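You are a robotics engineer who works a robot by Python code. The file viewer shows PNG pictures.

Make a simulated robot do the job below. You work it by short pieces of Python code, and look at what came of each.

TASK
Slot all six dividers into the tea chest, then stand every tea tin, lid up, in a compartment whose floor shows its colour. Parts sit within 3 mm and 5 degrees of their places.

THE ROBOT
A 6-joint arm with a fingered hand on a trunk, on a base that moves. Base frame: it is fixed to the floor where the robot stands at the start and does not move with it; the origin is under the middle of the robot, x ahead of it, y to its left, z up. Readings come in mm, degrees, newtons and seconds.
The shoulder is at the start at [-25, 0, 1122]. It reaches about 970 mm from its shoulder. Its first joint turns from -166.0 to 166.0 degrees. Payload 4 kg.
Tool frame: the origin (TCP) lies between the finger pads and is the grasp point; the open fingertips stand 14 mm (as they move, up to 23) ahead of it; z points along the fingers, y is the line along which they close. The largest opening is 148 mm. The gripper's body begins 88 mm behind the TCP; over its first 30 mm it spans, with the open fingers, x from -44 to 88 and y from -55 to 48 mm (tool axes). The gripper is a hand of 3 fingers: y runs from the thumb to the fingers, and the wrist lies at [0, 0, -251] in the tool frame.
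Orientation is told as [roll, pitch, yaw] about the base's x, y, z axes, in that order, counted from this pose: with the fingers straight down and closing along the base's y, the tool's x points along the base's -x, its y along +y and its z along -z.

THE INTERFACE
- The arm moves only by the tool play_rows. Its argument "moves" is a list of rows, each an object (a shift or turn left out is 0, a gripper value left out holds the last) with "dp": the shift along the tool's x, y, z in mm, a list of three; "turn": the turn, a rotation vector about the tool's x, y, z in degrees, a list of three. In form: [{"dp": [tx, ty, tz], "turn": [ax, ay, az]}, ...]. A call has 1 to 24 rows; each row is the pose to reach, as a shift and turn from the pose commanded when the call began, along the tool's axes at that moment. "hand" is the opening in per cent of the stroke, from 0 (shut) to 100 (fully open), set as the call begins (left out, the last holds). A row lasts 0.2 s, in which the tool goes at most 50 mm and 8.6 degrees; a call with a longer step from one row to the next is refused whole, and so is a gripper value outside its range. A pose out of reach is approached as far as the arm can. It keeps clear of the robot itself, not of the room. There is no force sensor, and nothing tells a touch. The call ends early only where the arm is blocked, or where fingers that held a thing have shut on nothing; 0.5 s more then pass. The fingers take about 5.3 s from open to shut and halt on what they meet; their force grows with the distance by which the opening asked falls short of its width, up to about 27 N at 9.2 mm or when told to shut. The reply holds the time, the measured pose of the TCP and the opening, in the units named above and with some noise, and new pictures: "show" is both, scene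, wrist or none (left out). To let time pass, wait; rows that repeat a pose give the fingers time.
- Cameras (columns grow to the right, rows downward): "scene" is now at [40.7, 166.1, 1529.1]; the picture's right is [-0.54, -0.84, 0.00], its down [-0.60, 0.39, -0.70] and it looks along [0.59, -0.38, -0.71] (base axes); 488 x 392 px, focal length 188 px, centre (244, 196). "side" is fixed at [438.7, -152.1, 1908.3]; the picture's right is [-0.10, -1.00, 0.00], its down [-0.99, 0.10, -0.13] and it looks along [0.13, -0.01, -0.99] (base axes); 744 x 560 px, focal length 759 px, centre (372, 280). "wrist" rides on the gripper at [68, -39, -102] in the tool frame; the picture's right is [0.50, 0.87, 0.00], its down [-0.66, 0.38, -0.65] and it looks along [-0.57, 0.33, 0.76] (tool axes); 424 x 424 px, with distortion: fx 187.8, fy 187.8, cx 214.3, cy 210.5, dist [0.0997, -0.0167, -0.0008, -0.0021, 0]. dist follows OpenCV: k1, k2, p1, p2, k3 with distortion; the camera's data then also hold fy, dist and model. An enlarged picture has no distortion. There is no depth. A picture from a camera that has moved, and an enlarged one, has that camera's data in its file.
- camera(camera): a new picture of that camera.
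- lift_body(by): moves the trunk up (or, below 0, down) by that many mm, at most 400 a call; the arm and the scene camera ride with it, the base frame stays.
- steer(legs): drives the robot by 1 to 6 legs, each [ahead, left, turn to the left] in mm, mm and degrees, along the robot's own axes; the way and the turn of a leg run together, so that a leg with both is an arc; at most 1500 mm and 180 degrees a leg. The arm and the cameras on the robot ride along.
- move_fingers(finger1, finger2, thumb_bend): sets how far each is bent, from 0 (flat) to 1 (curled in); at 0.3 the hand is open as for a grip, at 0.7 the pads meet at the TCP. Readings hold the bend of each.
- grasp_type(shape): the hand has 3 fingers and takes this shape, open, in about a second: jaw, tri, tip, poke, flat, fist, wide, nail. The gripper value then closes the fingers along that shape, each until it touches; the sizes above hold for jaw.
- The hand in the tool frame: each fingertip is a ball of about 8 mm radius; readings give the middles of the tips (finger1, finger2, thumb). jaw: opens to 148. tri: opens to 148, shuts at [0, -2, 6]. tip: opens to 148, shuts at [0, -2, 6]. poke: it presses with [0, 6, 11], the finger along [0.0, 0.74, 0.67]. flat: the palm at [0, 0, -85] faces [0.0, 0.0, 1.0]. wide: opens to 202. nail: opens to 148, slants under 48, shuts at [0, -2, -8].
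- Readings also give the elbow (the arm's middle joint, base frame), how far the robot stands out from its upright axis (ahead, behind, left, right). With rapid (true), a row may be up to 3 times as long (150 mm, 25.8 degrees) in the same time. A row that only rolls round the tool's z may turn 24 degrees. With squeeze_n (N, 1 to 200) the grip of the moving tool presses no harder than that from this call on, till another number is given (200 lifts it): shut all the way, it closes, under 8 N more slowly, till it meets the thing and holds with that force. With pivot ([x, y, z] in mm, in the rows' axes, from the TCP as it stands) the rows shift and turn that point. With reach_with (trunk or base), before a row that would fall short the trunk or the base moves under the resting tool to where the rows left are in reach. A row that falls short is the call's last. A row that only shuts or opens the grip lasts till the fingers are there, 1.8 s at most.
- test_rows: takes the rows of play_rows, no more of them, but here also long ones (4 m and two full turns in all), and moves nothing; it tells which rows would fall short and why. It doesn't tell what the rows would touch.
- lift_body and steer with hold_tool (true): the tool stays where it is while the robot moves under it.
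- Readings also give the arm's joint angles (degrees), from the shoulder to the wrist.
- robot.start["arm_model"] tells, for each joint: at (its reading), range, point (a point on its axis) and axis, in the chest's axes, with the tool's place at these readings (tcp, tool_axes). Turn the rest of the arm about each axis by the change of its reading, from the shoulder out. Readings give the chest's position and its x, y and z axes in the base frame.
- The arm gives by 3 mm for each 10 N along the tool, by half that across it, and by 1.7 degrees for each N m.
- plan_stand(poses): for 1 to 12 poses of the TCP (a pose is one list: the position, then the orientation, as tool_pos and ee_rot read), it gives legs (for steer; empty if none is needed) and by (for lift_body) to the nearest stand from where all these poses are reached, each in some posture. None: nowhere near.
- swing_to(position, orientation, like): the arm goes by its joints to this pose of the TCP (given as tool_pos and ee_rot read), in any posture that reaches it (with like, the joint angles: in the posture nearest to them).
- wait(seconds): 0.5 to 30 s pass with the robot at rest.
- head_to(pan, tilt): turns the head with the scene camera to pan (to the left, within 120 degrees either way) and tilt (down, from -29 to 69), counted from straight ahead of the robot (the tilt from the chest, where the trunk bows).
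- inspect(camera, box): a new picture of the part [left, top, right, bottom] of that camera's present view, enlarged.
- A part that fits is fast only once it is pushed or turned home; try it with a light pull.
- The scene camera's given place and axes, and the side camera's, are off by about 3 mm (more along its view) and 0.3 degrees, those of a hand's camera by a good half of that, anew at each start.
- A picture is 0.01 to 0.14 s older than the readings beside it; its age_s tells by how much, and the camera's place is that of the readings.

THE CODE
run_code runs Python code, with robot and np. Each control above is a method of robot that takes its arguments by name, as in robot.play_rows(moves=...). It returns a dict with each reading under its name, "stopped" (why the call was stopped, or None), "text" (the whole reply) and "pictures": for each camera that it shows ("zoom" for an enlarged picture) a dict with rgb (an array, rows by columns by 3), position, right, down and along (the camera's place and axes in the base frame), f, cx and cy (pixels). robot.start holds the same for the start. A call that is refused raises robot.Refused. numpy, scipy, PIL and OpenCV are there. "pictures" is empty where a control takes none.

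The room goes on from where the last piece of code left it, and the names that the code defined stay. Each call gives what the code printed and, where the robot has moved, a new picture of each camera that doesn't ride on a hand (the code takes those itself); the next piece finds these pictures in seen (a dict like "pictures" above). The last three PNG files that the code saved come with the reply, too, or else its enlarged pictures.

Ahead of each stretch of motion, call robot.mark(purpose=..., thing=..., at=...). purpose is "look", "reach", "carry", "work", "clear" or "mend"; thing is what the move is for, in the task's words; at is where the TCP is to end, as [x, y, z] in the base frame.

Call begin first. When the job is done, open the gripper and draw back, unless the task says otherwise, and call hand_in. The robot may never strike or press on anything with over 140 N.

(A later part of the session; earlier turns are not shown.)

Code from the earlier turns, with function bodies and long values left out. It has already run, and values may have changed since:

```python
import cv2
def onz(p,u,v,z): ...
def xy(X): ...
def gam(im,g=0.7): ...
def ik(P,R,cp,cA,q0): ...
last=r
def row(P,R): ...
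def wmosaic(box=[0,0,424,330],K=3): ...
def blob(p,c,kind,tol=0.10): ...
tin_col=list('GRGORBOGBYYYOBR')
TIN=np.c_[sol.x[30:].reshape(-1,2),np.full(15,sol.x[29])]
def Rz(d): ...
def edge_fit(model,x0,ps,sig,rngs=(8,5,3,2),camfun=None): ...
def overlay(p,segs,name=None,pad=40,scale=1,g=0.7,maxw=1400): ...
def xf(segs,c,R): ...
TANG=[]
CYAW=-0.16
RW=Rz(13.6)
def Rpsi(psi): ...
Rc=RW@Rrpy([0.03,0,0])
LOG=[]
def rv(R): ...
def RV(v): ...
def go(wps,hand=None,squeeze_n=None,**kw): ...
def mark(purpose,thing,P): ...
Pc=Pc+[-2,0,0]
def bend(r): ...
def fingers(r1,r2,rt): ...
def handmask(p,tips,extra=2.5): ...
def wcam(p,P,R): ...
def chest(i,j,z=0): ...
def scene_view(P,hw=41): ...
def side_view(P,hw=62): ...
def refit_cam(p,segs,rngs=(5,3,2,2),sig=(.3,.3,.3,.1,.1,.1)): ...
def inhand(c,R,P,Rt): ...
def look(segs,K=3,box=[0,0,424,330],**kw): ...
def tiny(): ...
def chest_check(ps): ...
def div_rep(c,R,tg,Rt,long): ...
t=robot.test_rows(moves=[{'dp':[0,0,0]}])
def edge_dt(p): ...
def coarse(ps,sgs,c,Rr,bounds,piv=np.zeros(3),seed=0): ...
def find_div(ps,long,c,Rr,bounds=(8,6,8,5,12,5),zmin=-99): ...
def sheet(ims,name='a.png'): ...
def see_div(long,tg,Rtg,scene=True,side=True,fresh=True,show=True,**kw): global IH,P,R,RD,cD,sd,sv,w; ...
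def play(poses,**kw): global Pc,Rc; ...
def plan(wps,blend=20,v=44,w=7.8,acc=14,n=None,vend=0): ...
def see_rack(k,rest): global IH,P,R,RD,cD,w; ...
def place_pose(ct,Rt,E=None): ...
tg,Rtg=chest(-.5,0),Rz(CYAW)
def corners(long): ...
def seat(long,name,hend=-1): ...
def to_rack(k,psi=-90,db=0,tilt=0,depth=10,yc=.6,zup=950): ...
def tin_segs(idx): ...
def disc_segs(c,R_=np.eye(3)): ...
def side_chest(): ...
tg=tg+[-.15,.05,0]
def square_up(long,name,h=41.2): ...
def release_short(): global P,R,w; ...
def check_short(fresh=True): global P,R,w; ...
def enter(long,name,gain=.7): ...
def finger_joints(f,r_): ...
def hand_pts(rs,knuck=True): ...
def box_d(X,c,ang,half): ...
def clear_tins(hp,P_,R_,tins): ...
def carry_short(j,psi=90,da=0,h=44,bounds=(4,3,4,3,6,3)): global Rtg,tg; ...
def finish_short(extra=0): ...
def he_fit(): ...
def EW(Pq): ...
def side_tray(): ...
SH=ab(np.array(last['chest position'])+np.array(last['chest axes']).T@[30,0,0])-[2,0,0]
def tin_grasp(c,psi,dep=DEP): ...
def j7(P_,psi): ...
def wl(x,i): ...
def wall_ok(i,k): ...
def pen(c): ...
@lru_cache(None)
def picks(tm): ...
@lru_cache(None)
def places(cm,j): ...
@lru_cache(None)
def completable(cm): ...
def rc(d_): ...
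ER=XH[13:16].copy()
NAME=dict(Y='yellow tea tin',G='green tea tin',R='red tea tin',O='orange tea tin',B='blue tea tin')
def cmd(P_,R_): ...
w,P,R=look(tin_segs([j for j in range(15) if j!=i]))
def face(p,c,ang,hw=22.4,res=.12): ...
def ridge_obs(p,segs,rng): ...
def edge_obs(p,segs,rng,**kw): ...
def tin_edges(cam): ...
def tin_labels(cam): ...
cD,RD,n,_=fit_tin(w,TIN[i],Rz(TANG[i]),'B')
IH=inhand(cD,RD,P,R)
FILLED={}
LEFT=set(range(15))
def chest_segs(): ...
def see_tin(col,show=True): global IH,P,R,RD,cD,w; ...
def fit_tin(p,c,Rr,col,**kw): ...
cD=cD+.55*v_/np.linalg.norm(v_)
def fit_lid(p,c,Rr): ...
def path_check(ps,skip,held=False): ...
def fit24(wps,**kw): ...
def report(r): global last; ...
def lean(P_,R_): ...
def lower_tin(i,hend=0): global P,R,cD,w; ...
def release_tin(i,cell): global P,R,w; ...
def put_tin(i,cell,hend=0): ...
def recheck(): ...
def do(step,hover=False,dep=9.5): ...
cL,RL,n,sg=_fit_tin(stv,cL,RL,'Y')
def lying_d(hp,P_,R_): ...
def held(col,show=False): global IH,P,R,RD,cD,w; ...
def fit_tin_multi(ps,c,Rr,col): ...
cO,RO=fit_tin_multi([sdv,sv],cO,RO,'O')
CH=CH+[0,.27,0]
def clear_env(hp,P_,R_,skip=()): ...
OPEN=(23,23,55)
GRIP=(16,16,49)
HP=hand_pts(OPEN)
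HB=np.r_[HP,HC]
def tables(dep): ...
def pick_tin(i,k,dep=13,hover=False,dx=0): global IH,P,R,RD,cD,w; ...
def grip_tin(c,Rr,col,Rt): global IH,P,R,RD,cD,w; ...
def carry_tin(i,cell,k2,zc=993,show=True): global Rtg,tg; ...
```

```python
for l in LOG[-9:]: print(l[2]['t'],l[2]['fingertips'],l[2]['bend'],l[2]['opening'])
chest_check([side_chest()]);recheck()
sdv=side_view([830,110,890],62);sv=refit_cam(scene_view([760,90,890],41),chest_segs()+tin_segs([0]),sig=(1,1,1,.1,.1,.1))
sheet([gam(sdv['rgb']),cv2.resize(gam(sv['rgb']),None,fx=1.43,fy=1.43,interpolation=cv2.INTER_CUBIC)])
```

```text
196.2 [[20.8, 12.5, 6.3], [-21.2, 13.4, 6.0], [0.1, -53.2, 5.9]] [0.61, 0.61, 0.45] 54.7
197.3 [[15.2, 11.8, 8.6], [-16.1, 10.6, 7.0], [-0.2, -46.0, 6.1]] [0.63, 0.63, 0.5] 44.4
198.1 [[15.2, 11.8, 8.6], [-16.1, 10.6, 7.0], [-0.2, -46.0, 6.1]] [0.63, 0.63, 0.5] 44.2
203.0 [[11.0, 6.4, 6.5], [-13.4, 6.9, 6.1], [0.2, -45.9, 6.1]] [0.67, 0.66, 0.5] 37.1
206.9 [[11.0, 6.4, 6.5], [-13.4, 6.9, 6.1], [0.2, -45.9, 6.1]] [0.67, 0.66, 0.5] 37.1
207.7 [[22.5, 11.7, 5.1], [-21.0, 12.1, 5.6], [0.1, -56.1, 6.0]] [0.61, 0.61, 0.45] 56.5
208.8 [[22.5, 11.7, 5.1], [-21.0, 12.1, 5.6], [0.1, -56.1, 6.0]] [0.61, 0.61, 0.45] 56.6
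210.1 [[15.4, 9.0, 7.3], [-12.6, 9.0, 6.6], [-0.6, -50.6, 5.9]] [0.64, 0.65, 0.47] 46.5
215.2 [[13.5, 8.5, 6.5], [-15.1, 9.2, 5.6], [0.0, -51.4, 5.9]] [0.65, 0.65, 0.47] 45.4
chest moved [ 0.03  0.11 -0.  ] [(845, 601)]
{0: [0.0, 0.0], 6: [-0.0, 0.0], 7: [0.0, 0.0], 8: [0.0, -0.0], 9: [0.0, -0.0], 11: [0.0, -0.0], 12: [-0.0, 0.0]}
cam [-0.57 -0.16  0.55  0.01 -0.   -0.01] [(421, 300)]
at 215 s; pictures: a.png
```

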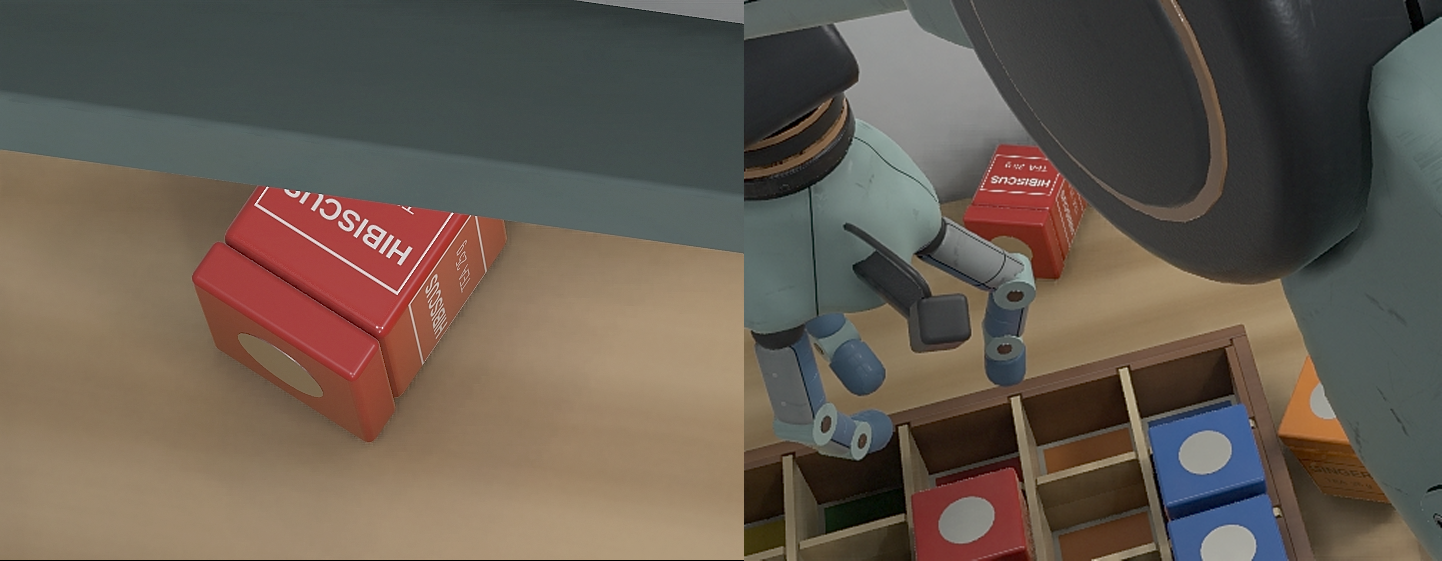

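```python
def graspA(c,Rr,psi,dep=10,yc=3):
    R_=Rr@Rpsi(psi);return c+Rr@[0,0,-dep]-R_@[0,yc,6],R_
HA=hand_pts((42,42,42));HAC=hand_pts((34,34,26))
Gt,Rt=graspA(TIN[0],Rz(TANG[0]),-90,10);print('lying',lying_d(HA,Gt,Rt),lying_d(hand_pts((39,39,39)),Gt,Rt),lying_d(hand_pts((39,39,32)),Gt,Rt),clear_env(HA,Gt,Rt,[0]))
Gt,Rt=graspA(TIN[0],Rz(TANG[0]),0,10);print('lying',lying_d(HA,Gt,Rt),clear_env(HA,Gt,Rt,[0]),((HA[:,:3]@Rt.T+Gt)[:,0]+HA[:,3]).max())
tiny()
```

```text
lying 7.761826376108248 10.482848939906567 16.64367430737912 (109.1, 45.5, 902.1)
lying 23.20458708287002 (95.6, 37.1, 902.1) 865.3010488283519
at 215 s; pictures: z.png
```

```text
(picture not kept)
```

```python
def approach(G,Rg,name,hand=None,squeeze=None,axis=np.array([0,0,1.]),dep=10,skip=None,hp=None,zup=962,purpose='reach'):
    global HP
    mark(purpose,name,G);A2=G+axis*(zup-G[2])/axis[2];up=Pc[2]<zup-7
    wps=[(np.r_[Pc[:2],max(zup,Pc[2]+26)],Rc),(A2,lean(A2,Rg) if Rg[2,2]<-.999 else Rg),(G+axis*(12+dep),Rg),(G,Rg)];bl=[(18,50),(50,11),2];vv=[26,47,18,10]
    ps=fit24(wps[1-up:],blend=bl[1-up:],v=vv[1-up:])
    H0=HP;HP=H0 if hp is None else hp
    try: path_check(ps,skip)
    finally: HP=H0
    kw={}
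    if hand is not None: kw['hand']=hand
    if squeeze is not None: kw['squeeze_n']=squeeze
    if len(ps)>24: play(ps[:-4],**kw);ps=ps[-4:]
    play(ps,**kw)
def tin_view():
    global w,P,R
    W_=wmosaic([60,80,310,300]);W_['mask']=handmask(W_,last['fingertips']);P,R=Pc+EW(Pc),RV(ER)@Rc;w=wcam(W_,P,R)
def held(col,show=True):
    global cD,RD,IH
    tin_view()
    cD,RD,n,sg=fit_tin(w,P+R@IH[0],R@IH[1],col);I2=inhand(cD,RD,P,R);print('held',n,'slip',I2[0]-IH[0],rv(I2[1]@IH[1].T),last['opening'],last['fingertips']);sl=np.linalg.norm(I2[0]-IH[0]);IH=I2
    if show: sheet([overlay(w,sg,maxw=460,pad=90)])
    return sl<3 and n[0][1]>60
def shutA(c,Rr,col,sq_=10):
    global IH
    play([(Pc,Rc)],hand=0,squeeze_n=sq_)
    IH=inhand(c,Rr,Pc+EW(Pc),RV(ER)@Rc);held(col)
G,Rg=cmd(Gt,Rt)
approach(G,Rg,NAME['G'],hand=44,skip=0,hp=HA)
shutA(TIN[0],Rz(TANG[0]),'G')
mark('carry',NAME['G'],chest(0,1,22))
go([(Pc+[0,0,8],Rc)],acc=6);held('G')
```

```text
rows 15 clear 25.0 wall 865 reach 674
t 218.4 cmd [801.  -91.3 917. ] fk-cmd [ 0.6  0.2 -0.5] tips y [20.3, 20.3, -41.1] chest z 1126.1 
t 220.0 cmd [801.  -91.3 917. ] fk-cmd [ 0.7  0.2 -0.6] tips y [15.0, 16.6, -22.5] chest z 1126.1 
held [(110, 80), (39, 36)] slip [-0.36  3.35  0.1 ] [ 1.19  0.16 -0.66] 43.7 [[28.9, 15.0, 5.2], [-28.1, 16.6, 4.8], [0.4, -22.5, 3.8]]
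t 220.9 cmd [801.  -91.3 925. ] fk-cmd [ 2.   0.2 -0.5] tips y [15.0, 15.2, -22.5] chest z 1126.1 
held [(108, 87), (58, 37)] slip [ 0.04 -0.2  -0.02] [ 0.02 -0.19  0.17] 43.5 [[28.9, 15.0, 5.2], [-29.0, 15.2, 4.6], [0.4, -22.5, 3.8]]
at 221 s; pictures: scene, side, a.png
```

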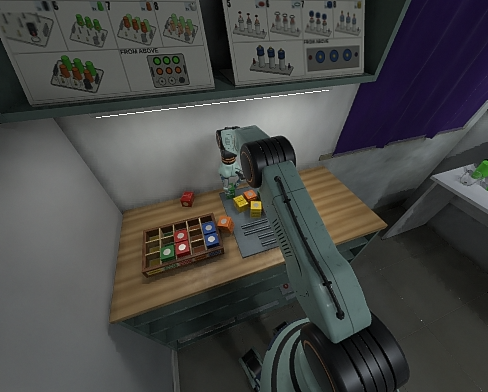

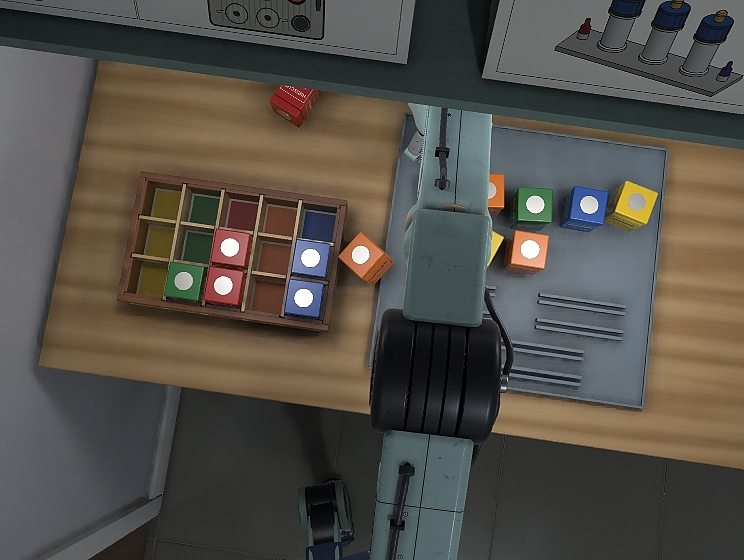

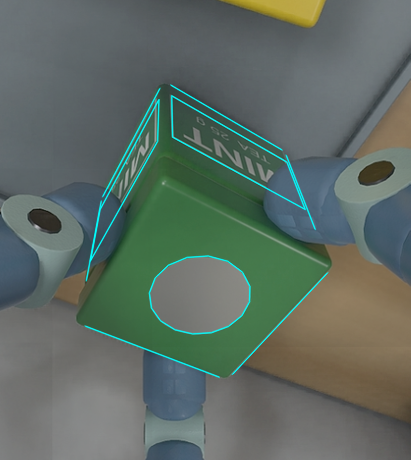

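```python
tg=chest(0,1,22.4)+[.1,.1,0];Rtg=Rz(CYAW)
def hand_for(c,Rr): Rh=Rr@IH[1].T;return cmd(c-Rh@IH[0],Rh)
Pt,Rt=hand_for(tg,Rtg)
go([(np.array([750,0,Pc[2]+1]),Rt),(np.array([738,Pt[1],Pc[2]+1]),Rt)],blend=40,v=44,acc=10)
held('G')
```

```text
t 223.8 cmd [738.  208.9 926. ] fk-cmd [2.8 1.1 0.4] tips y [15.0, 15.2, -23.1] chest z 1126.1 
held [(109, 93), (69, 59)] slip [-0.28 -0.64  0.12] [-0.31  0.29  0.97] 42.7 [[28.6, 15.0, 5.1], [-29.0, 15.2, 4.6], [-0.5, -23.1, 5.8]]
at 224 s; pictures: scene, side, a.png
```

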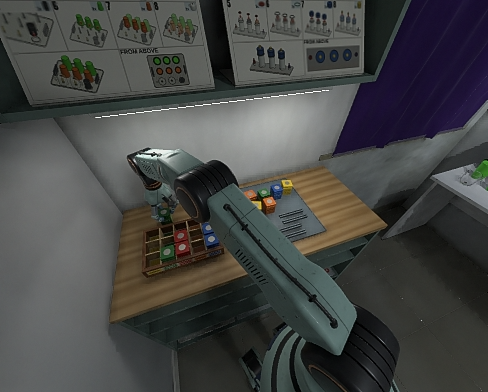

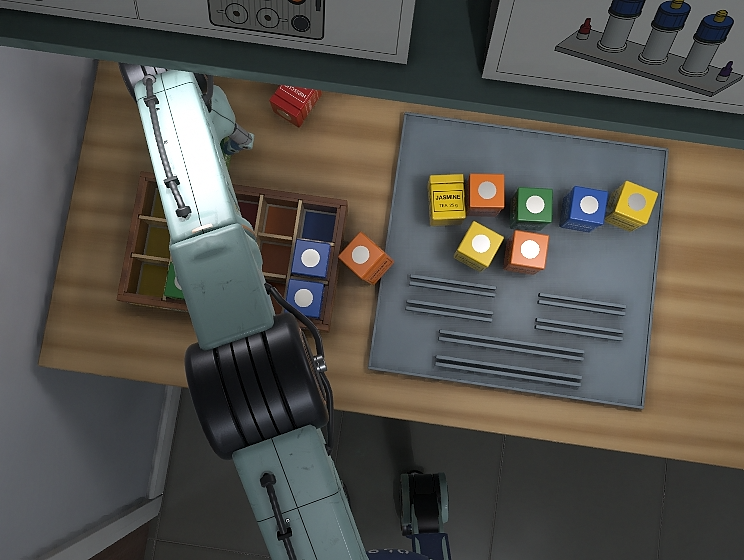

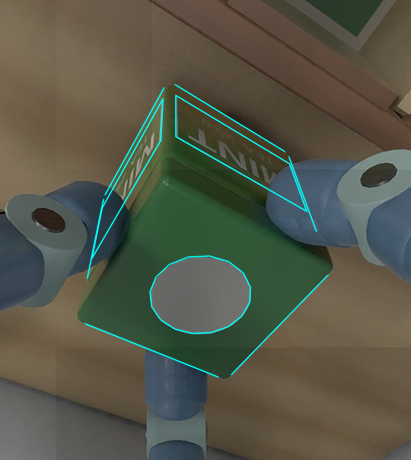

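```python
def set_target(cell,psi):
    global tg,Rtg
    tg=chest(*cell,22.4)+[.1,.1,0];Rtg=Rz(CYAW+90*np.round(rv(Rpsi(psi)@IH[1])[2]/90));return hand_for(tg,Rtg)
def release_tin(i,cell):
    global w,P,R
    mark('clear',NAME[tin_col[i]],Pc+[0,0,40])
    play([(Pc,Rc)],hand=43)
    w,P,R=look(chest_segs(),rngs=(9,6,4,3,2),x0=np.r_[EW(Pc),ER],keep=False)
    c_,R_,n,sg=fit_lid(w,np.r_[cD[:2],tg[2]],Rtg);print('released',n,c_-tg,rv(R_@Rtg.T),last['opening']);sheet([overlay(w,sg,maxw=400,pad=90)])
    b_=blob(w,np.r_[c_[:2],922.4],'disc');FILLED[cell]=b_ if b_ is not None else np.r_[c_[:2],922.4]
    assert abs((c_-tg)[2])<2.5 and n[0][1]>.6*n[0][0]
Pt,Rt=set_target((1,1),0);HC=HAC;HP=HA
mark('carry',NAME['G'],Pt)
ps=plan([(np.r_[Pc[:2],Pt[2]+49],Rt),(Pt+[0,0,46],Rt)],blend=[(12,14)],v=[18,22],acc=7);path_check(ps,0,True);play(ps);LEFT.discard(0)
put_tin(0,(1,1))
```

```text
rows 11 clear 11.0 wall 799 reach 687
t 226.3 cmd [658.3 209.4 965.1] fk-cmd [ 1.3  0.8 -1.8] tips y [15.0, 15.2, -23.1] chest z 1126.1 
pnp [(699, 474)] true-cmd [-0.98 -1.27 -1.68] [ 0.36 -0.27  0.02]
tin [(103, 85), (62, 54)] in hand [-0.33  5.19 -4.04] top [-1.62 -0.34 44.84] bottom [-1.25  0.45  4.85] rot [ 0.73 -0.35  0.79]
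t 228.6 cmd [659.8 209.7 920. ] fk-cmd [ 2.6  1.3 -0.6] tips y [15.0, 14.1, -24.3] chest z 1126.1 
pnp [(514, 290)] true-cmd [ 0.08 -0.88 -1.04] [-0.07 -0.56 -0.22]
lowered [(70, 68)] [1.01 0.08 0.62] slip [ 0.08 -0.35 -0.34]
t 229.9 cmd [659.8 209.7 920. ] fk-cmd [ 2.   0.8 -1.1] tips y [19.8, 20.1, -38.7] chest z 1126.1 
pnp [(521, 295)] true-cmd [ 0.15 -1.   -0.66] [-0.06 -0.56 -0.22]
released [(79, 74)] [ 1.05  0.68 -0.31] [0.53 0.14 0.07] 64.9
at 230 s; pictures: scene, side, a.png
```

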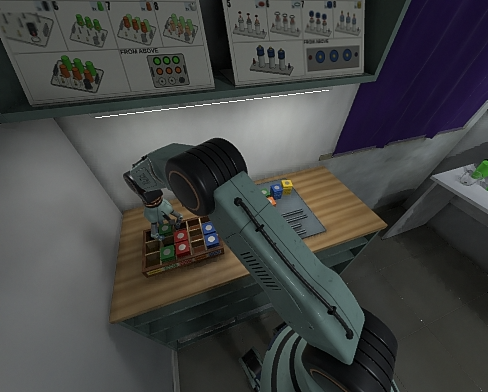

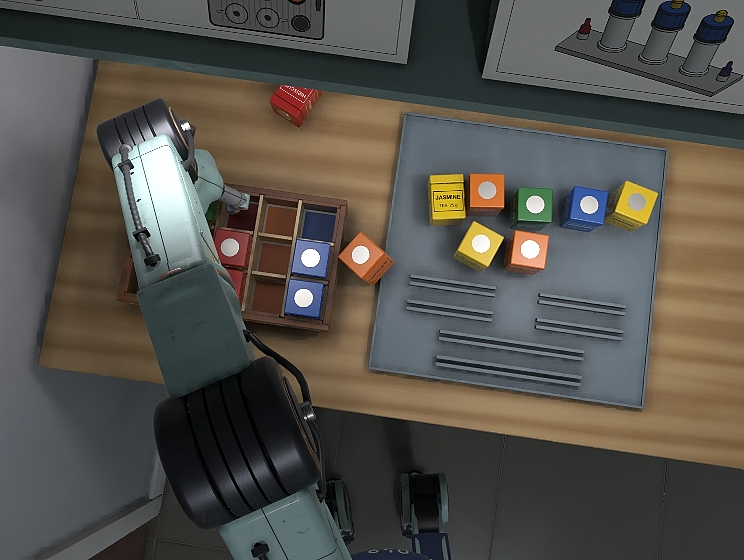

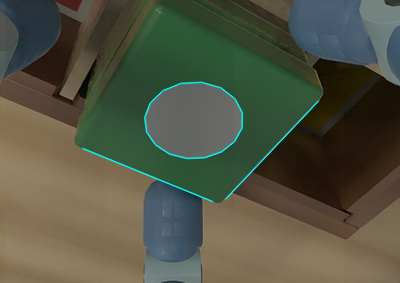

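```python
HA=hand_pts((40,40,39.5));HAC=hand_pts((33,33,24));HAB=np.r_[HA,HAC];HP=HA;HC=HAC
for i in sorted(LEFT):
    o={}
    for k in (90,0,-90,-180,-270):
        P_,R_=graspA(TIN[i],Rz(TANG[i]),k,9,5)
        if abs(j7(P_,k+TANG[i]))>160: continue
        cl={j:clear_tins(HAB,P_,R_,[(TIN[j],TANG[j])]) for j in LEFT if j!=i};cl['ly']=lying_d(HAB,P_,R_)
        o[k]={j:round(float(v),1) for j,v in cl.items() if v<3}
    print(i,tin_col[i],o)
for k in (90,0,-90,-180):
    Gt,Rg=graspA(cO,RO,k,9,5)
    q,e=ik(xy(Gt),RW.T@Rg,np.array(last['chest position']),last['chest axes'],[0,30,0,90,0,50,-40-k])
    print(k,Gt,clear_env(HAB,Gt,Rg),q.round())
cR=np.array([811,119,873.]);RR=Rz(155)@RV([0,90,0])
X1,X2,X3=onz(sdv,397,293,895.4),onz(sdv,256,205,895.4),onz(sdv,452,215,895.4);ax=(X1-X3)/np.linalg.norm(X1-X3);print(np.linalg.norm(X1-X2),ax)
RR=Rz(np.degrees(np.arctan2(*(X2-X1)[[1,0]]))+90)@RV([0,90,0]);cR=(X1+X2)/2+RR@[22.4,0,23.8];print(cR,RR[:,2])
cR,RR=fit_tin_multi([sdv,sv],cR,RR,'R')
```

```text
6 O {0: {7: -12.3, 11: -6.1}, -90: {11: -5.6, 'ly': -1.2}, -180: {'ly': -1.2}}
7 G {0: {8: -7.9, 12: -9.1}, -90: {6: -5.9, 8: 1.7, 12: -14.4}, -180: {6: -12.9, 12: -6.8}}
8 B {0: {9: -12.9}, -90: {7: 2.6, 9: -8.4}, -180: {7: -6.9}}
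9 Y {0: {8: 1.8}, -90: {}, -180: {8: -6.6}}
11 Y {0: {6: -2.6, 12: -9.9}, -90: {12: -8.5, 'ly': -0.2}, -180: {}}
12 O {0: {7: -9.3}, -90: {11: -4.7}, -180: {7: -7.1, 11: -13.8}}
90 [624.71 -14.27 915.98] (-9.5, -9.5, 890.8) [  -5.   31.    0.  101.  -22.   49. -110.]
0 [617.73 -15.39 916.31] (-7.5, -11.8, 892.1) [ -5.  30.   0. 102. -22.  48. -20.]
-90 [616.56  -8.7  914.35] (-1.0, -0.8, 894.0) [ -6.  30.   0. 102. -22.  48.  71.]
-180 [623.53  -7.57 914.02] (-9.3, 6.6, 891.0) [ -6.  31.   0. 100. -22.  49. 160.]
39.087641525922585 [-0.9   0.43  0.  ]
[810.49 126.22 873.  ] [-0.91  0.42  0.  ]
[810.32 126.1  873.71] [-113.44   25.39  113.42] axis [-0.91  0.42 -0.  ] [(105, 90), (88, 63), (55, 33), (28, 28)]
at 230 s; pictures: a.png
```

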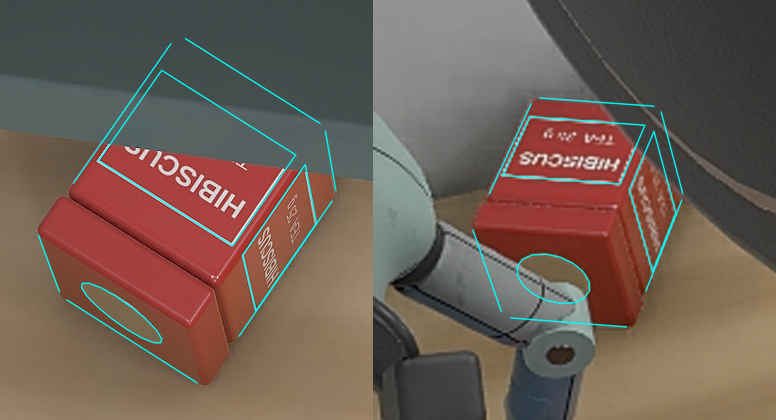

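```python
ODD={'O':(cO,RO),'R':(cR,RR),'Y':(np.r_[cL[:2],881.3],Rz(10.4)@RV([0,90,0]))}
def path_check(ps,skip,held=False,tol=0,wall=877):
    ob=[(TIN[j],TANG[j]) for j in LEFT if j!=skip]+[(c,0) for c in FILLED.values()];m=99;m2=99;wa=0;rch=0;lo=999
    hp=HC if held else HP
    if held: hp=np.r_[hp,[np.r_[IH[0]+IH[1]@[x_,y_,z_],0] for x_ in (-23,-8,8,23) for y_ in (-23,-8,8,23) for z_ in (-62,-40,-20,0)]]
    pr=(Pc,Rc)
    for q in ps:
        for t in (.33,.67,1):
            P_=pr[0]+(q[0]-pr[0])*t;P_=P_+EW(P_);R_=RV(t*rv(q[1]@pr[1].T))@pr[1];X=hp[:,:3]@R_.T+P_
            if held or np.linalg.norm((P_-Pc)[:2])>4:
                m=min(m,clear_tins(hp,P_,R_,ob))
                m2=min([m2,(box_d(X,CH-[0,0,25],CYAW,np.array([89.2,142.2,25]))-hp[:,3]).min()]+[(box_d((X-c)@Rr,np.array([0,0,-31.]),0,np.array([23,23,31]))-hp[:,3]).min() for k_,(c,Rr) in ODD.items() if k_!=skip])
            wa=max(wa,(P_-R_[:,2]*110)[0]+52,(P_-R_[:,2]*251)[0]+52,(P_+R_@[72,-42,-102])[0]+24,(X[:,0]+hp[:,3]).max());rch=max(rch,np.linalg.norm(P_-R_[:,2]*251-SH))
        pr=q
    print('rows',len(ps),'clear %.1f %.1f wall %.0f reach %.0f'%(m,m2,wa,rch));assert min(m,m2)>tol and wa<wall and rch<720
def pickA(i,k,dep=9,yc=5):
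    Gt,Rt=graspA(TIN[i],Rz(TANG[i]),k,dep,yc);G,Rg=cmd(Gt,Rt)
    approach(G,Rg,NAME[tin_col[i]],skip=i,dep=dep)
    shutA(TIN[i],Rz(TANG[i]),tin_col[i]);assert 38<last['opening']<52
def low_carry(i,cell,psi,via,acc=10):
    Pt,Rt=set_target(cell,psi);mark('carry',NAME[tin_col[i]],Pt);z_=Pc[2]+11;dv=rv(Rt@Rc.T)
    wps=[(Pc+[0,0,11],Rc)]+[(np.array([a_,b_,z_]),RV(dv*f_)@Rc) for a_,b_,f_ in via]+[(np.array([738,Pt[1],z_]),Rt)]
    ps=plan(wps,blend=[(5,8)]+[30]*len(via),v=46,acc=acc);path_check(ps,i,True)
    if len(ps)>24: ps=plan(wps,blend=[(5,8)]+[30]*len(via),v=49.5,acc=acc+4)
    play(ps);LEFT.discard(i);assert held(tin_col[i])
def over_wall(i,cell,psi):
    Pt,Rt=set_target(cell,psi);mark('carry',NAME[tin_col[i]],Pt)
    ps=plan([(np.r_[Pc[:2],Pt[2]+49],Rt),(Pt+[0,0,46],Rt)],blend=[(12,14)],v=[18,26],acc=7);path_check(ps,i,True);play(ps)
pickA(9,-90)
low_carry(9,(-1,2),-180,[(792,-362,0),(795,-70,.15),(745,20,.35)])
over_wall(9,(-1,2),-180);put_tin(9,(-1,2))
```

```text
rows 22 clear 8.0 32.1 wall 791 reach 662
t 234.6 cmd [ 738.2 -362.3  918. ] fk-cmd [ 1.2  1.7 -0.5] tips y [19.8, 20.1, -40.0] chest z 1126.1 
t 237.9 cmd [ 738.2 -362.3  918. ] fk-cmd [ 1.5  1.5 -0.5] tips y [14.9, 16.2, -4.0] chest z 1126.1 
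held [(19, 12), (14, 6)] slip [-5.86 -0.67  7.03] [-0.71 -0.93 -7.09] 24.6 [[27.9, 14.9, 5.1], [-29.1, 16.2, 5.2], [0.5, -4.0, 4.6]]
Traceback (most recent call last):
  File "code89", line 30, in <module>
    pickA(9,-90)
    ~~~~~^^^^^^^
  File "code89", line 20, in pickA
    shutA(TIN[i],Rz(TANG[i]),tin_col[i]);assert 38<last['opening']<52
                                                ^^^^^^^^^^^^^^^^^^^^^
AssertionError
at 238 s; pictures: scene, side, a.png
```

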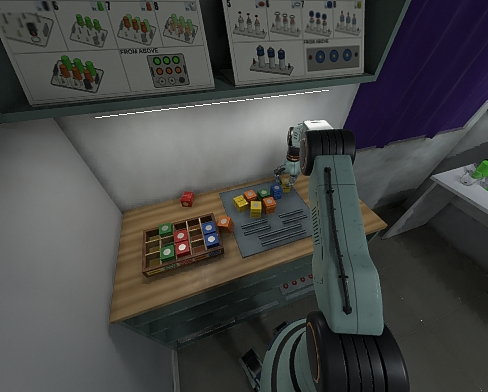

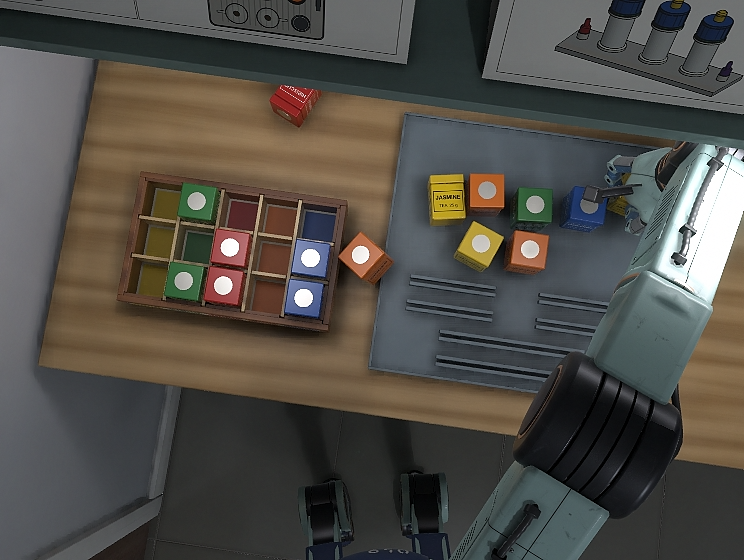

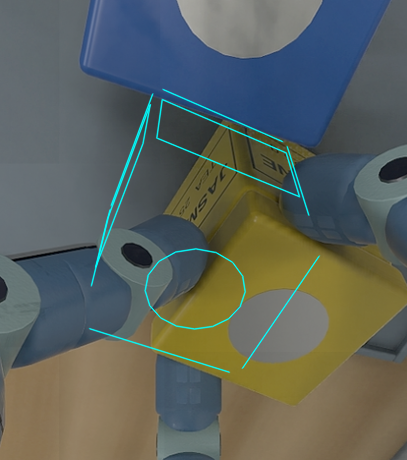

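```python
mark('mend',NAME['Y'],Pc+Rc@[0,22,0])
play([(Pc,Rc)],hand=42)
if last['opening']<58: play([(Pc,Rc)]*4,hand=42)
print(last['opening'],last['fingertips'])
w,P,R=look(tin_segs(LEFT-{9}),x0=np.r_[EW(Pc),ER],keep=False)
best=None
for dy in (0,8,16,22):
    o=fit_tin(w,TIN[9]+R@[0,dy,0],Rz(TANG[9]),'Y',bounds=(5,5,2,1,1,8))
    if best is None or o[2][0][1]>best[2][0][1]: best=o
print(best[0],rv(best[1]),best[2],R.T@(best[0]-P));sheet([overlay(w,best[3],maxw=460,pad=90)])
```

```text
t 239.5 cmd [ 738.2 -362.3  918. ] fk-cmd [ 1.5  1.5 -0.4] tips y [19.8, 19.8, -39.1] chest z 1126.1 
62.3 [[34.3, 19.8, 5.1], [-34.0, 19.8, 5.2], [0.3, -39.1, 5.3]]
pnp [(82, 79)] true-cmd [-1.09  0.13 -1.32] [ 0.08 -0.1  -0.24]
[ 760.06 -368.45  919.57] [  0.     0.12 -14.39] [(113, 93), (71, 57)] [-0.41 23.8  -2.87]
at 240 s; pictures: scene, side, a.png
```

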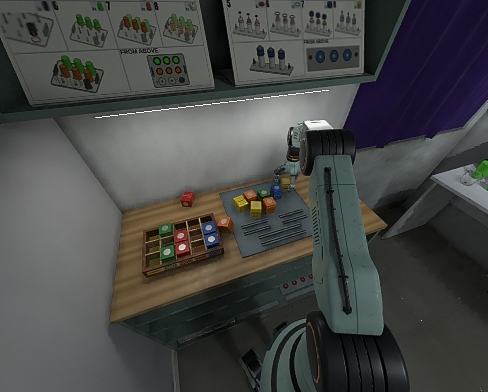

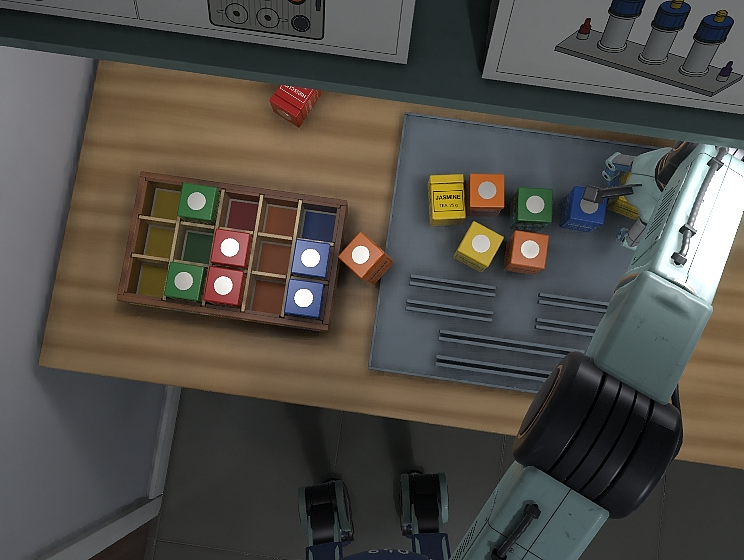

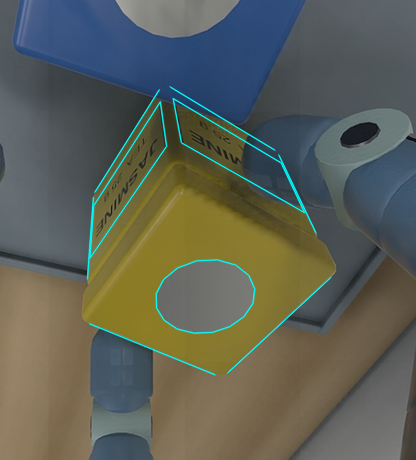

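```python
TIN[9][:2]=best[0][:2]+[.1,.3];TANG[9]=rv(best[1])[2]
def shutA(c,Rr,col,sq_=10,hand=25):
    global IH
    play([(Pc,Rc)],hand=hand,squeeze_n=sq_)
    IH=inhand(c,Rr,Pc+EW(Pc),RV(ER)@Rc);held(col)
G,Rg=cmd(*graspA(TIN[9],Rz(TANG[9]),-90,10,3))
go([(G,Rg)],acc=8)
shutA(TIN[9],Rz(TANG[9]),'Y')
```

```text
t 240.7 cmd [ 757.9 -366.7  917. ] fk-cmd [0.9 1.7 0. ] tips y [19.8, 19.8, -39.1] chest z 1126.1 
t 241.7 cmd [ 757.9 -366.7  917. ] fk-cmd [ 1.8  1.4 -0. ] tips y [14.7, 15.0, -26.8] chest z 1126.1 
held [(114, 95), (41, 34)] slip [ 0.13 -1.47 -0.28] [ 0.93 -0.14  0.32] 47.3 [[30.1, 14.7, 5.3], [-29.7, 15.0, 4.9], [0.4, -26.8, 3.4]]
at 242 s; pictures: scene, side, a.png
```

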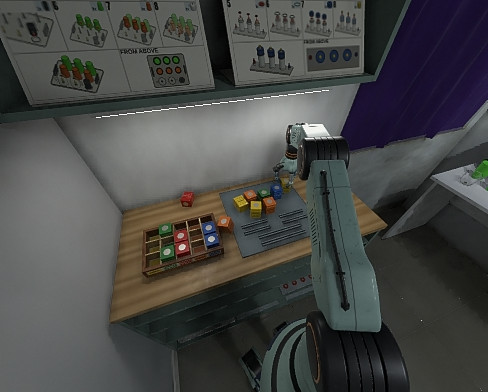

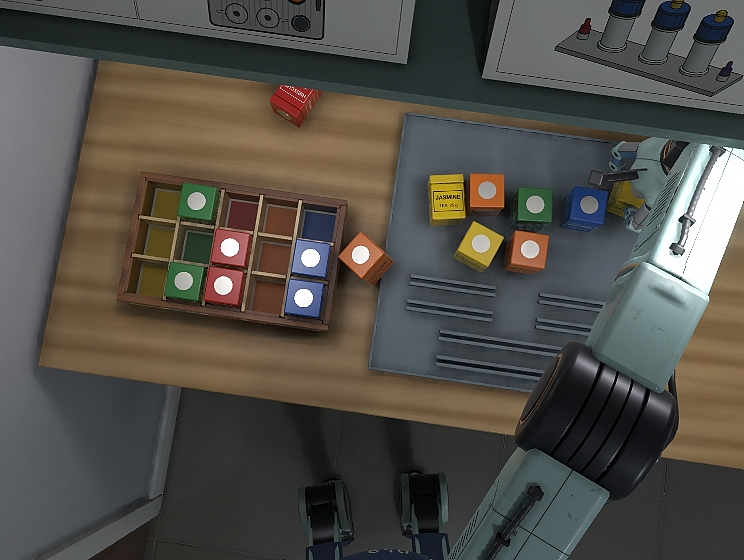

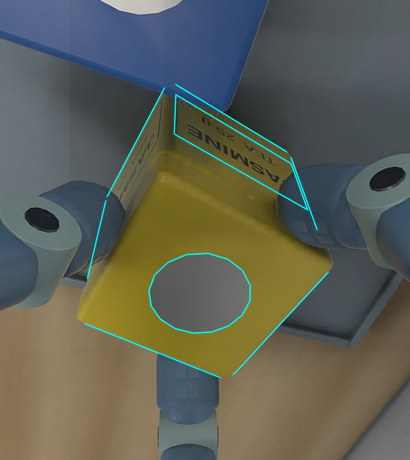

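```python
low_carry(9,(-1,2),-180,[(794,-362,0),(796,-70,.15),(745,20,.35)])
over_wall(9,(-1,2),-180);put_tin(9,(-1,2))
```

```text
rows 24 clear 7.7 16.3 wall 853 reach 718
t 246.8 cmd [738.  269.5 928. ] fk-cmd [ 3.   0.8 -0.4] tips y [13.7, 13.5, -24.5] chest z 1126.1 
held [(113, 111), (69, 57)] slip [0.04 4.21 0.32] [ 2.8  -0.43 -0.04] 46.6 [[28.1, 13.7, 5.0], [-28.5, 13.5, 4.7], [0.2, -24.5, 3.2]]
Traceback (most recent call last):
  File "code92", line 2, in <module>
    low_carry(9,(-1,2),-180,[(794,-362,0),(796,-70,.15),(745,20,.35)])
    ~~~~~~~~~^^^^^^^^^^^^^^^^^^^^^^^^^^^^^^^^^^^^^^^^^^^^^^^^^^^^^^^^^
  File "code89", line 26, in low_carry
    play(ps);LEFT.discard(i);assert held(tin_col[i])
                                    ~~~~^^^^^^^^^^^^
AssertionError
at 247 s; pictures: scene, side, a.png
```

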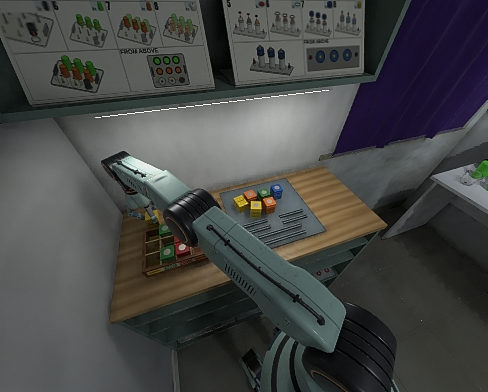

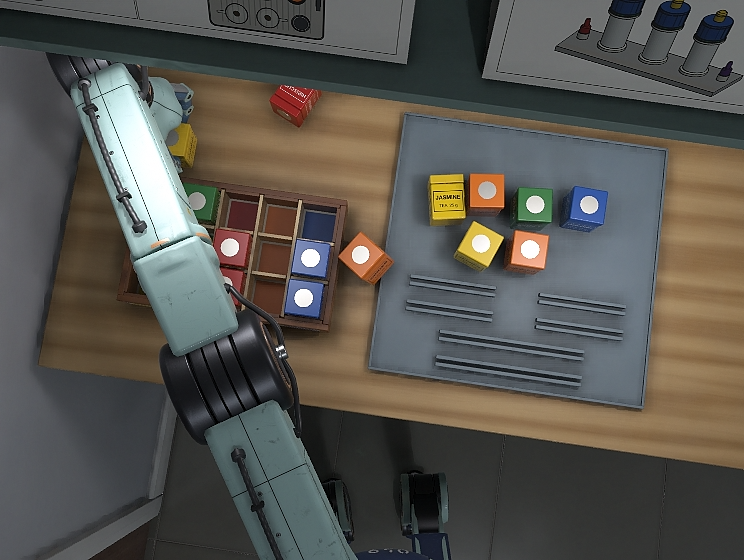

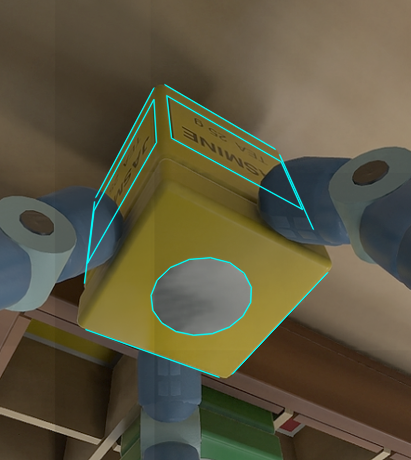

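```python
over_wall(9,(-1,2),-180);put_tin(9,(-1,2))
```

```text
rows 15 clear 2.9 6.3 wall 834 reach 724
Traceback (most recent call last):
  File "code93", line 2, in <module>
    over_wall(9,(-1,2),-180);put_tin(9,(-1,2))
    ~~~~~~~~~^^^^^^^^^^^^^^^
  File "code89", line 29, in over_wall
    ps=plan([(np.r_[Pc[:2],Pt[2]+49],Rt),(Pt+[0,0,46],Rt)],blend=[(12,14)],v=[18,26],acc=7);path_check(ps,i,True);play(ps)
                                                                                            ~~~~~~~~~~^^^^^^^^^^^
  File "code89", line 16, in path_check
    print('rows',len(ps),'clear %.1f %.1f wall %.0f reach %.0f'%(m,m2,wa,rch));assert min(m,m2)>tol and wa<wall and rch<720
                                                                                      ^^^^^^^^^^^^^^^^^^^^^^^^^^^^^^^^^^^^^
AssertionError
at 247 s; pictures: none, as the robot has not moved
```

```python
def over_wall(i,cell,psi):
    Pt,Rt=set_target(cell,psi);mark('carry',NAME[tin_col[i]],Pt)
    ps=plan([(np.r_[Pc[0]-10,Pt[1],Pt[2]+49],Rt),(Pt+[0,0,46],Rt)],blend=[(10,14)],v=[18,26],acc=7);path_check(ps,i,True);play(ps)
over_wall(9,(-1,2),-180);put_tin(9,(-1,2))
```

```text
rows 15 clear 6.2 6.3 wall 834 reach 720
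t 250.3 cmd [552.8 273.5 964.3] fk-cmd [ 1.8  0.4 -1.7] tips y [13.7, 13.1, -24.5] chest z 1126.1 
pnp [(572, 486)] true-cmd [ 0.02 -1.41 -1.24] [ 0.11 -0.24  0.09]
tin [(111, 111), (71, 59)] in hand [ 0.07  6.16 -3.78] top [-0.64 -0.66 44.56] bottom [-0.33 -0.74  4.56] rot [-0.08 -0.29 -0.12]
t 252.8 cmd [553.4 274.2 919.5] fk-cmd [1.4 1.2 0.1] tips y [13.7, 14.3, -24.5] chest z 1126.1 
pnp [(401, 334)] true-cmd [-0.46 -0.78 -0.04] [ 0.05 -0.2  -0.03]
lowered [(68, 68)] [-0.55  0.37  0.87] slip [-0.06  0.25  0.06]
t 254.1 cmd [553.4 274.2 919.5] fk-cmd [1.6 1.5 0.1] tips y [18.6, 19.6, -39.4] chest z 1126.1 
pnp [(420, 355)] true-cmd [-0.48 -0.85 -0.17] [ 0.08 -0.3  -0.04]
released [(77, 77)] [-0.32 -0.67 -0.05] [-0.05 -0.1   0.14] 63.2
at 254 s; pictures: scene, side, a.png
```

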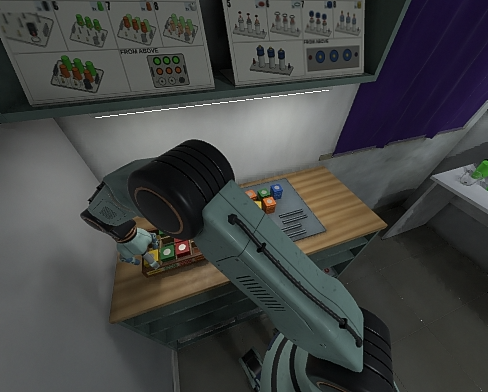

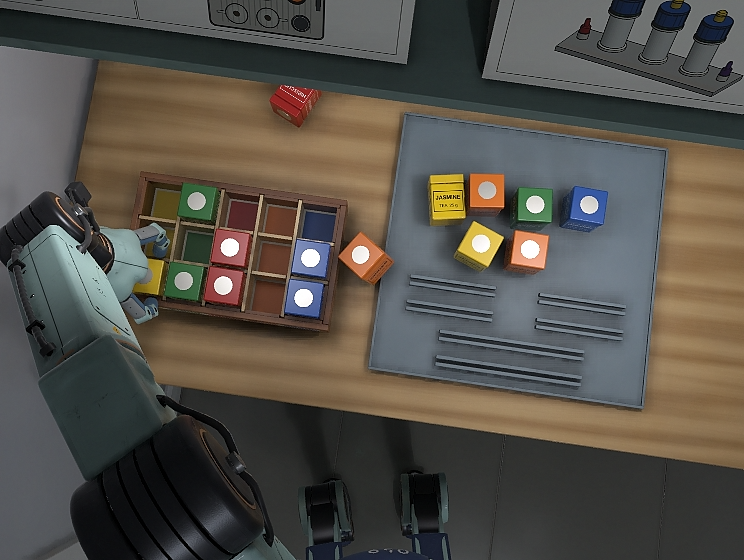

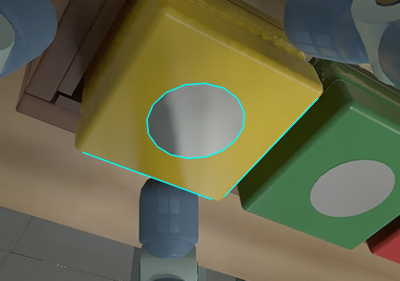

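```python
def pickA(i,k,dep=10,yc=4):
    Gt,Rt=graspA(TIN[i],Rz(TANG[i]),k,dep,yc);G,Rg=cmd(Gt,Rt)
    approach(G,Rg,NAME[tin_col[i]],skip=i,dep=dep)
    shutA(TIN[i],Rz(TANG[i]),tin_col[i]);assert 38<last['opening']<52
_held=held
def held(col,show=True):
    z0=IH[0].copy();_held(col,show);return abs(IH[0][2]-z0[2])<2.5 and abs(IH[0][1]-z0[1])<6 and last['opening']>41
q,e=ik(xy(chest(1,-2,20)+[6,0,0]),RW.T@Rpsi(90),np.array(last['chest position']),last['chest axes'],[0,30,0,90,0,50,-160]);print(q)
pickA(8,0)
t=robot.test_rows(moves=[row(np.array([738,55,930.]),Rpsi(60)),row(chest(1,-2,66)+[6,0,0],Rpsi(91)),row(chest(1,-2,20)+[6,0,0],Rpsi(91))]);print(t['text'])
```

```text
[  -3.58   33.61    0.     91.41   -0.66   47.22 -162.44]
rows 27 clear 14.1 22.6 wall 793 reach 634
Traceback (most recent call last):
  File "code95", line 10, in <module>
    pickA(8,0)
    ~~~~~^^^^^
  File "code95", line 4, in pickA
    approach(G,Rg,NAME[tin_col[i]],skip=i,dep=dep)
    ~~~~~~~~^^^^^^^^^^^^^^^^^^^^^^^^^^^^^^^^^^^^^^
  File "code85", line 13, in approach
    if len(ps)>24: play(ps[:-4],**kw);ps=ps[-4:]
                   ~~~~^^^^^^^^^^^^^^
  File "code39", line 7, in play
    r=robot.play_rows(moves=[row(P_,R_) for P_,R_ in poses],**kw)
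Refused: row 5 steps farther than a row can; nothing moved
at 254 s; pictures: scene, side
```

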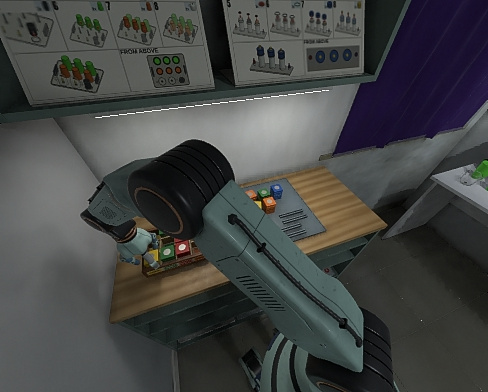

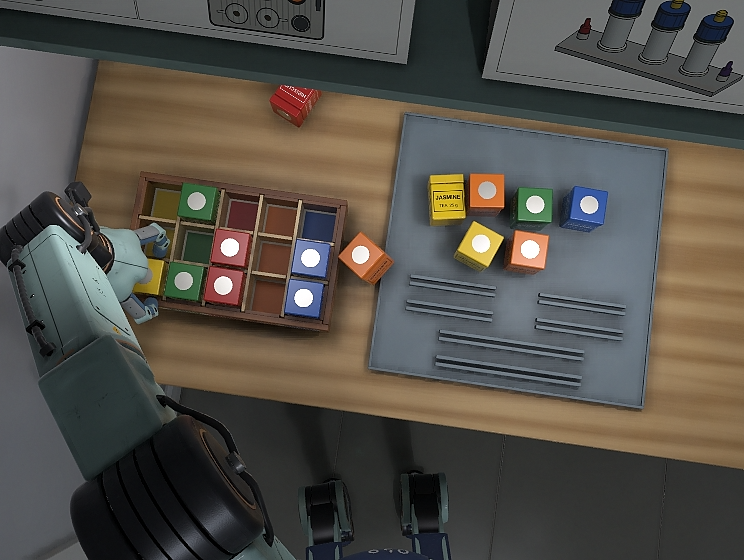

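```python
def steps(ps):
    q=[(Pc,Rc)]+list(ps);return max(np.linalg.norm(b[0]-a[0]) for a,b in zip(q,q[1:])),max(np.linalg.norm(rv(b[1]@a[1].T)) for a,b in zip(q,q[1:]))
def fit24(wps,**kw):
    ps=plan(wps,**kw)
    if len(ps)>24:
        p2=plan(wps,**dict(kw,v=[x if x<40 else 48.5 for x in kw['v']],w=7.7,acc=19))
        if len(p2)<=24: ps=p2
    s_=steps(ps);assert s_[0]<50 and s_[1]<8.6,s_
    return ps
G,Rg=cmd(*graspA(TIN[8],Rz(TANG[8]),0,10,4));print(rv(Rg@Rc.T));assert rv(Rg@Rc.T)[2]>0
pickA(8,0)
t=robot.test_rows(moves=[row(np.array([738,55,930.]),Rpsi(60)),row(chest(1,-2,66)+[6,0,0],Rpsi(91)),row(chest(1,-2,20)+[6,0,0],Rpsi(91))]);print(t['text'])
```

```text
[ -0.23   5.72 177.47]
rows 31 clear 14.1 22.5 wall 793 reach 635
Traceback (most recent call last):
  File "code96", line 12, in <module>
    pickA(8,0)
    ~~~~~^^^^^
  File "code95", line 4, in pickA
    approach(G,Rg,NAME[tin_col[i]],skip=i,dep=dep)
    ~~~~~~~~^^^^^^^^^^^^^^^^^^^^^^^^^^^^^^^^^^^^^^
  File "code85", line 13, in approach
    if len(ps)>24: play(ps[:-4],**kw);ps=ps[-4:]
                   ~~~~^^^^^^^^^^^^^^
  File "code39", line 7, in play
    r=robot.play_rows(moves=[row(P_,R_) for P_,R_ in poses],**kw)
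Refused: the rows must be a list of 1 to 24 entries
at 254 s; pictures: none, as the robot has not moved
```

```python
def approach(G,Rg,name,hand=None,squeeze=None,axis=np.array([0,0,1.]),dep=10,skip=None,zup=962,purpose='reach',tol=0,wall=877):
    mark(purpose,name,G);A2=G+axis*(zup-G[2])/axis[2];up=Pc[2]<zup-7
    A1=np.r_[Pc[:2],max(zup,Pc[2]+26)];dv=rv(Rg@Rc.T)
    wps=[(A1,Rc),(A2,lean(A2,Rg) if Rg[2,2]<-.999 else Rg),(G+axis*(12+dep),Rg),(G,Rg)];bl=[(18,50),(50,11),2];vv=[26,47,18,10]
    ps=fit24(wps[1-up:],blend=bl[1-up:],v=vv[1-up:])
    path_check(ps,skip,tol=tol,wall=wall)
    kw={}
    if hand is not None: kw['hand']=hand
    if squeeze is not None: kw['squeeze_n']=squeeze
    while len(ps)>24: n_=min(24,len(ps)-4);play(ps[:n_],**kw);ps=ps[n_:]
    play(ps,**kw)
pickA(8,0)
t=robot.test_rows(moves=[row(np.array([738,55,930.]),Rpsi(60)),row(chest(1,-2,66)+[6,0,0],Rpsi(91)),row(chest(1,-2,20)+[6,0,0],Rpsi(91))]);print(t['text'])
```

```text
rows 31 clear 14.1 22.5 wall 793 reach 635
t 259.3 cmd [ 718.9 -269.3  961.8] fk-cmd [ 1.1  0.4 -1.2] tips y [19.8, 20.3, -39.4] chest z 1126.1 
t 261.1 cmd [ 729.9 -305.2  916.9] fk-cmd [ 0.6  1.6 -0.9] tips y [19.8, 20.3, -39.4] chest z 1126.1 
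t 262.1 cmd [ 729.9 -305.2  916.9] fk-cmd [1.4 1.4 0.1] tips y [12.9, 13.9, -29.1] chest z 1126.1 
held [(109, 80), (30, 12)] slip [-2.72 -3.57  1.97] [-3.18 -1.13  0.47] 48.7 [[28.0, 12.9, 5.4], [-29.0, 13.9, 4.9], [-0.1, -29.1, 3.4]]
every row is in reach
fingertips at the last pose, as now bent (base frame): [[642.0, -127.0, 915.0], [653.0, -72.0, 915.0], [689.0, -109.0, 916.0]]
at 262 s; pictures: scene, side, a.png
```

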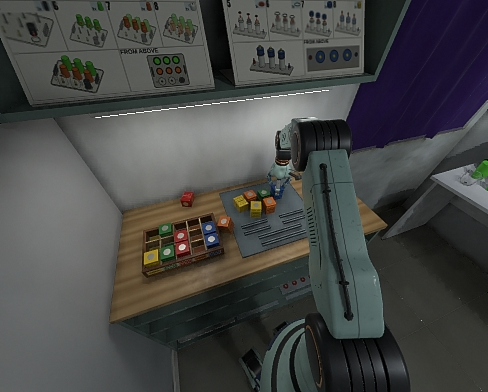

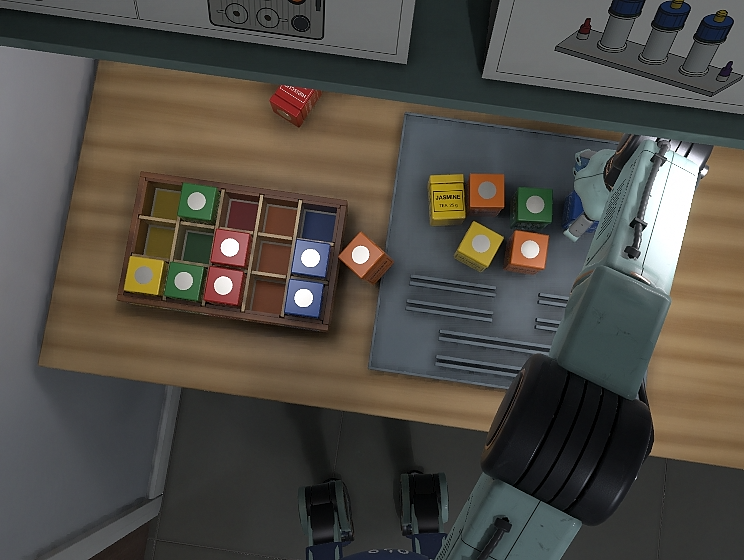

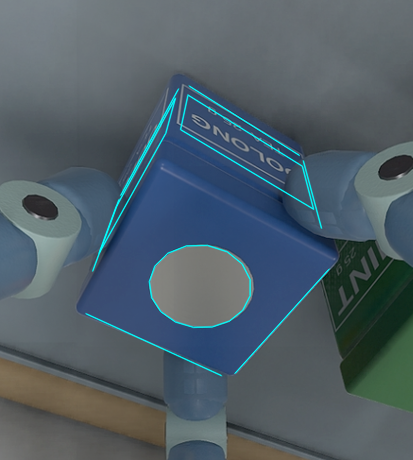

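```python
def fit_tin(p,c,Rr,col,bounds=(3,6,4,7,4,5)):
    if 'fl' not in p: p['fl']=np.sqrt(p['rgb'].astype(np.float32)*255)
    best=None;cam=Rr.T@(p['position']-c)
    starts=[(c,Rr)]+[coarse([p],[tin_edges(cam)+(tin_labels(cam) if s_ else [])],c,Rr,bounds,np.array([0,0,-8.]),s_)[:2] for s_ in range(3)]
    for c1,R1 in starts:
        cam=R1.T@(p['position']-c1);sg=[tin_edges(cam),tin_labels(cam)]
        x,n=edge_fit(lambda x,i:xf(sg[i],c1+x[:3],RV(x[3:])@R1),np.zeros(6),[p,dict(p,ridge=-1 if col in 'YO' else 1)],(3,3,3,3,3,3),rngs=(6,4,3,2));sc=n[0][1]+n[1][1]
        if best is None or sc>best[0]: best=(sc,c1+x[:3],RV(x[3:])@R1,n,sg)
    v=best[1]-p['position'];return best[1]+.55*v/np.linalg.norm(v),best[2],best[3],xf(best[4][0]+best[4][1],best[1],best[2])
_ft=fit_tin
def fit_tin(p,c,Rr,col,bounds=(6,6,4,6,6,5)): return _ft(p,c,Rr,col,bounds)
IH=inhand(TIN[8],Rz(TANG[8]),Pc+EW(Pc),RV(ER)@Rc);held('B')
low_carry(8,(1,-2),90,[(788,-305,.05),(792,-70,.6),(750,5,.85)])
over_wall(8,(1,-2),90);put_tin(8,(1,-2))
```

```text
held [(120, 96), (40, 38)] slip [-0.8  -4.17 -0.18] [-0.58  0.06  0.08] 48.7 [[28.0, 12.9, 5.4], [-29.0, 13.9, 4.9], [-0.1, -29.1, 3.4]]
rows 20 clear -6.3 10.3 wall 845 reach 680
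Traceback (most recent call last):
  File "code98", line 14, in <module>
    low_carry(8,(1,-2),90,[(788,-305,.05),(792,-70,.6),(750,5,.85)])
    ~~~~~~~~~^^^^^^^^^^^^^^^^^^^^^^^^^^^^^^^^^^^^^^^^^^^^^^^^^^^^^^^
  File "code89", line 24, in low_carry
    ps=plan(wps,blend=[(5,8)]+[30]*len(via),v=46,acc=acc);path_check(ps,i,True)
                                                          ~~~~~~~~~~^^^^^^^^^^^
  File "code89", line 16, in path_check
    print('rows',len(ps),'clear %.1f %.1f wall %.0f reach %.0f'%(m,m2,wa,rch));assert min(m,m2)>tol and wa<wall and rch<720
                                                                                      ^^^^^^^^^^^^^^^^^^^^^^^^^^^^^^^^^^^^^
AssertionError
at 262 s; pictures: a.png
```

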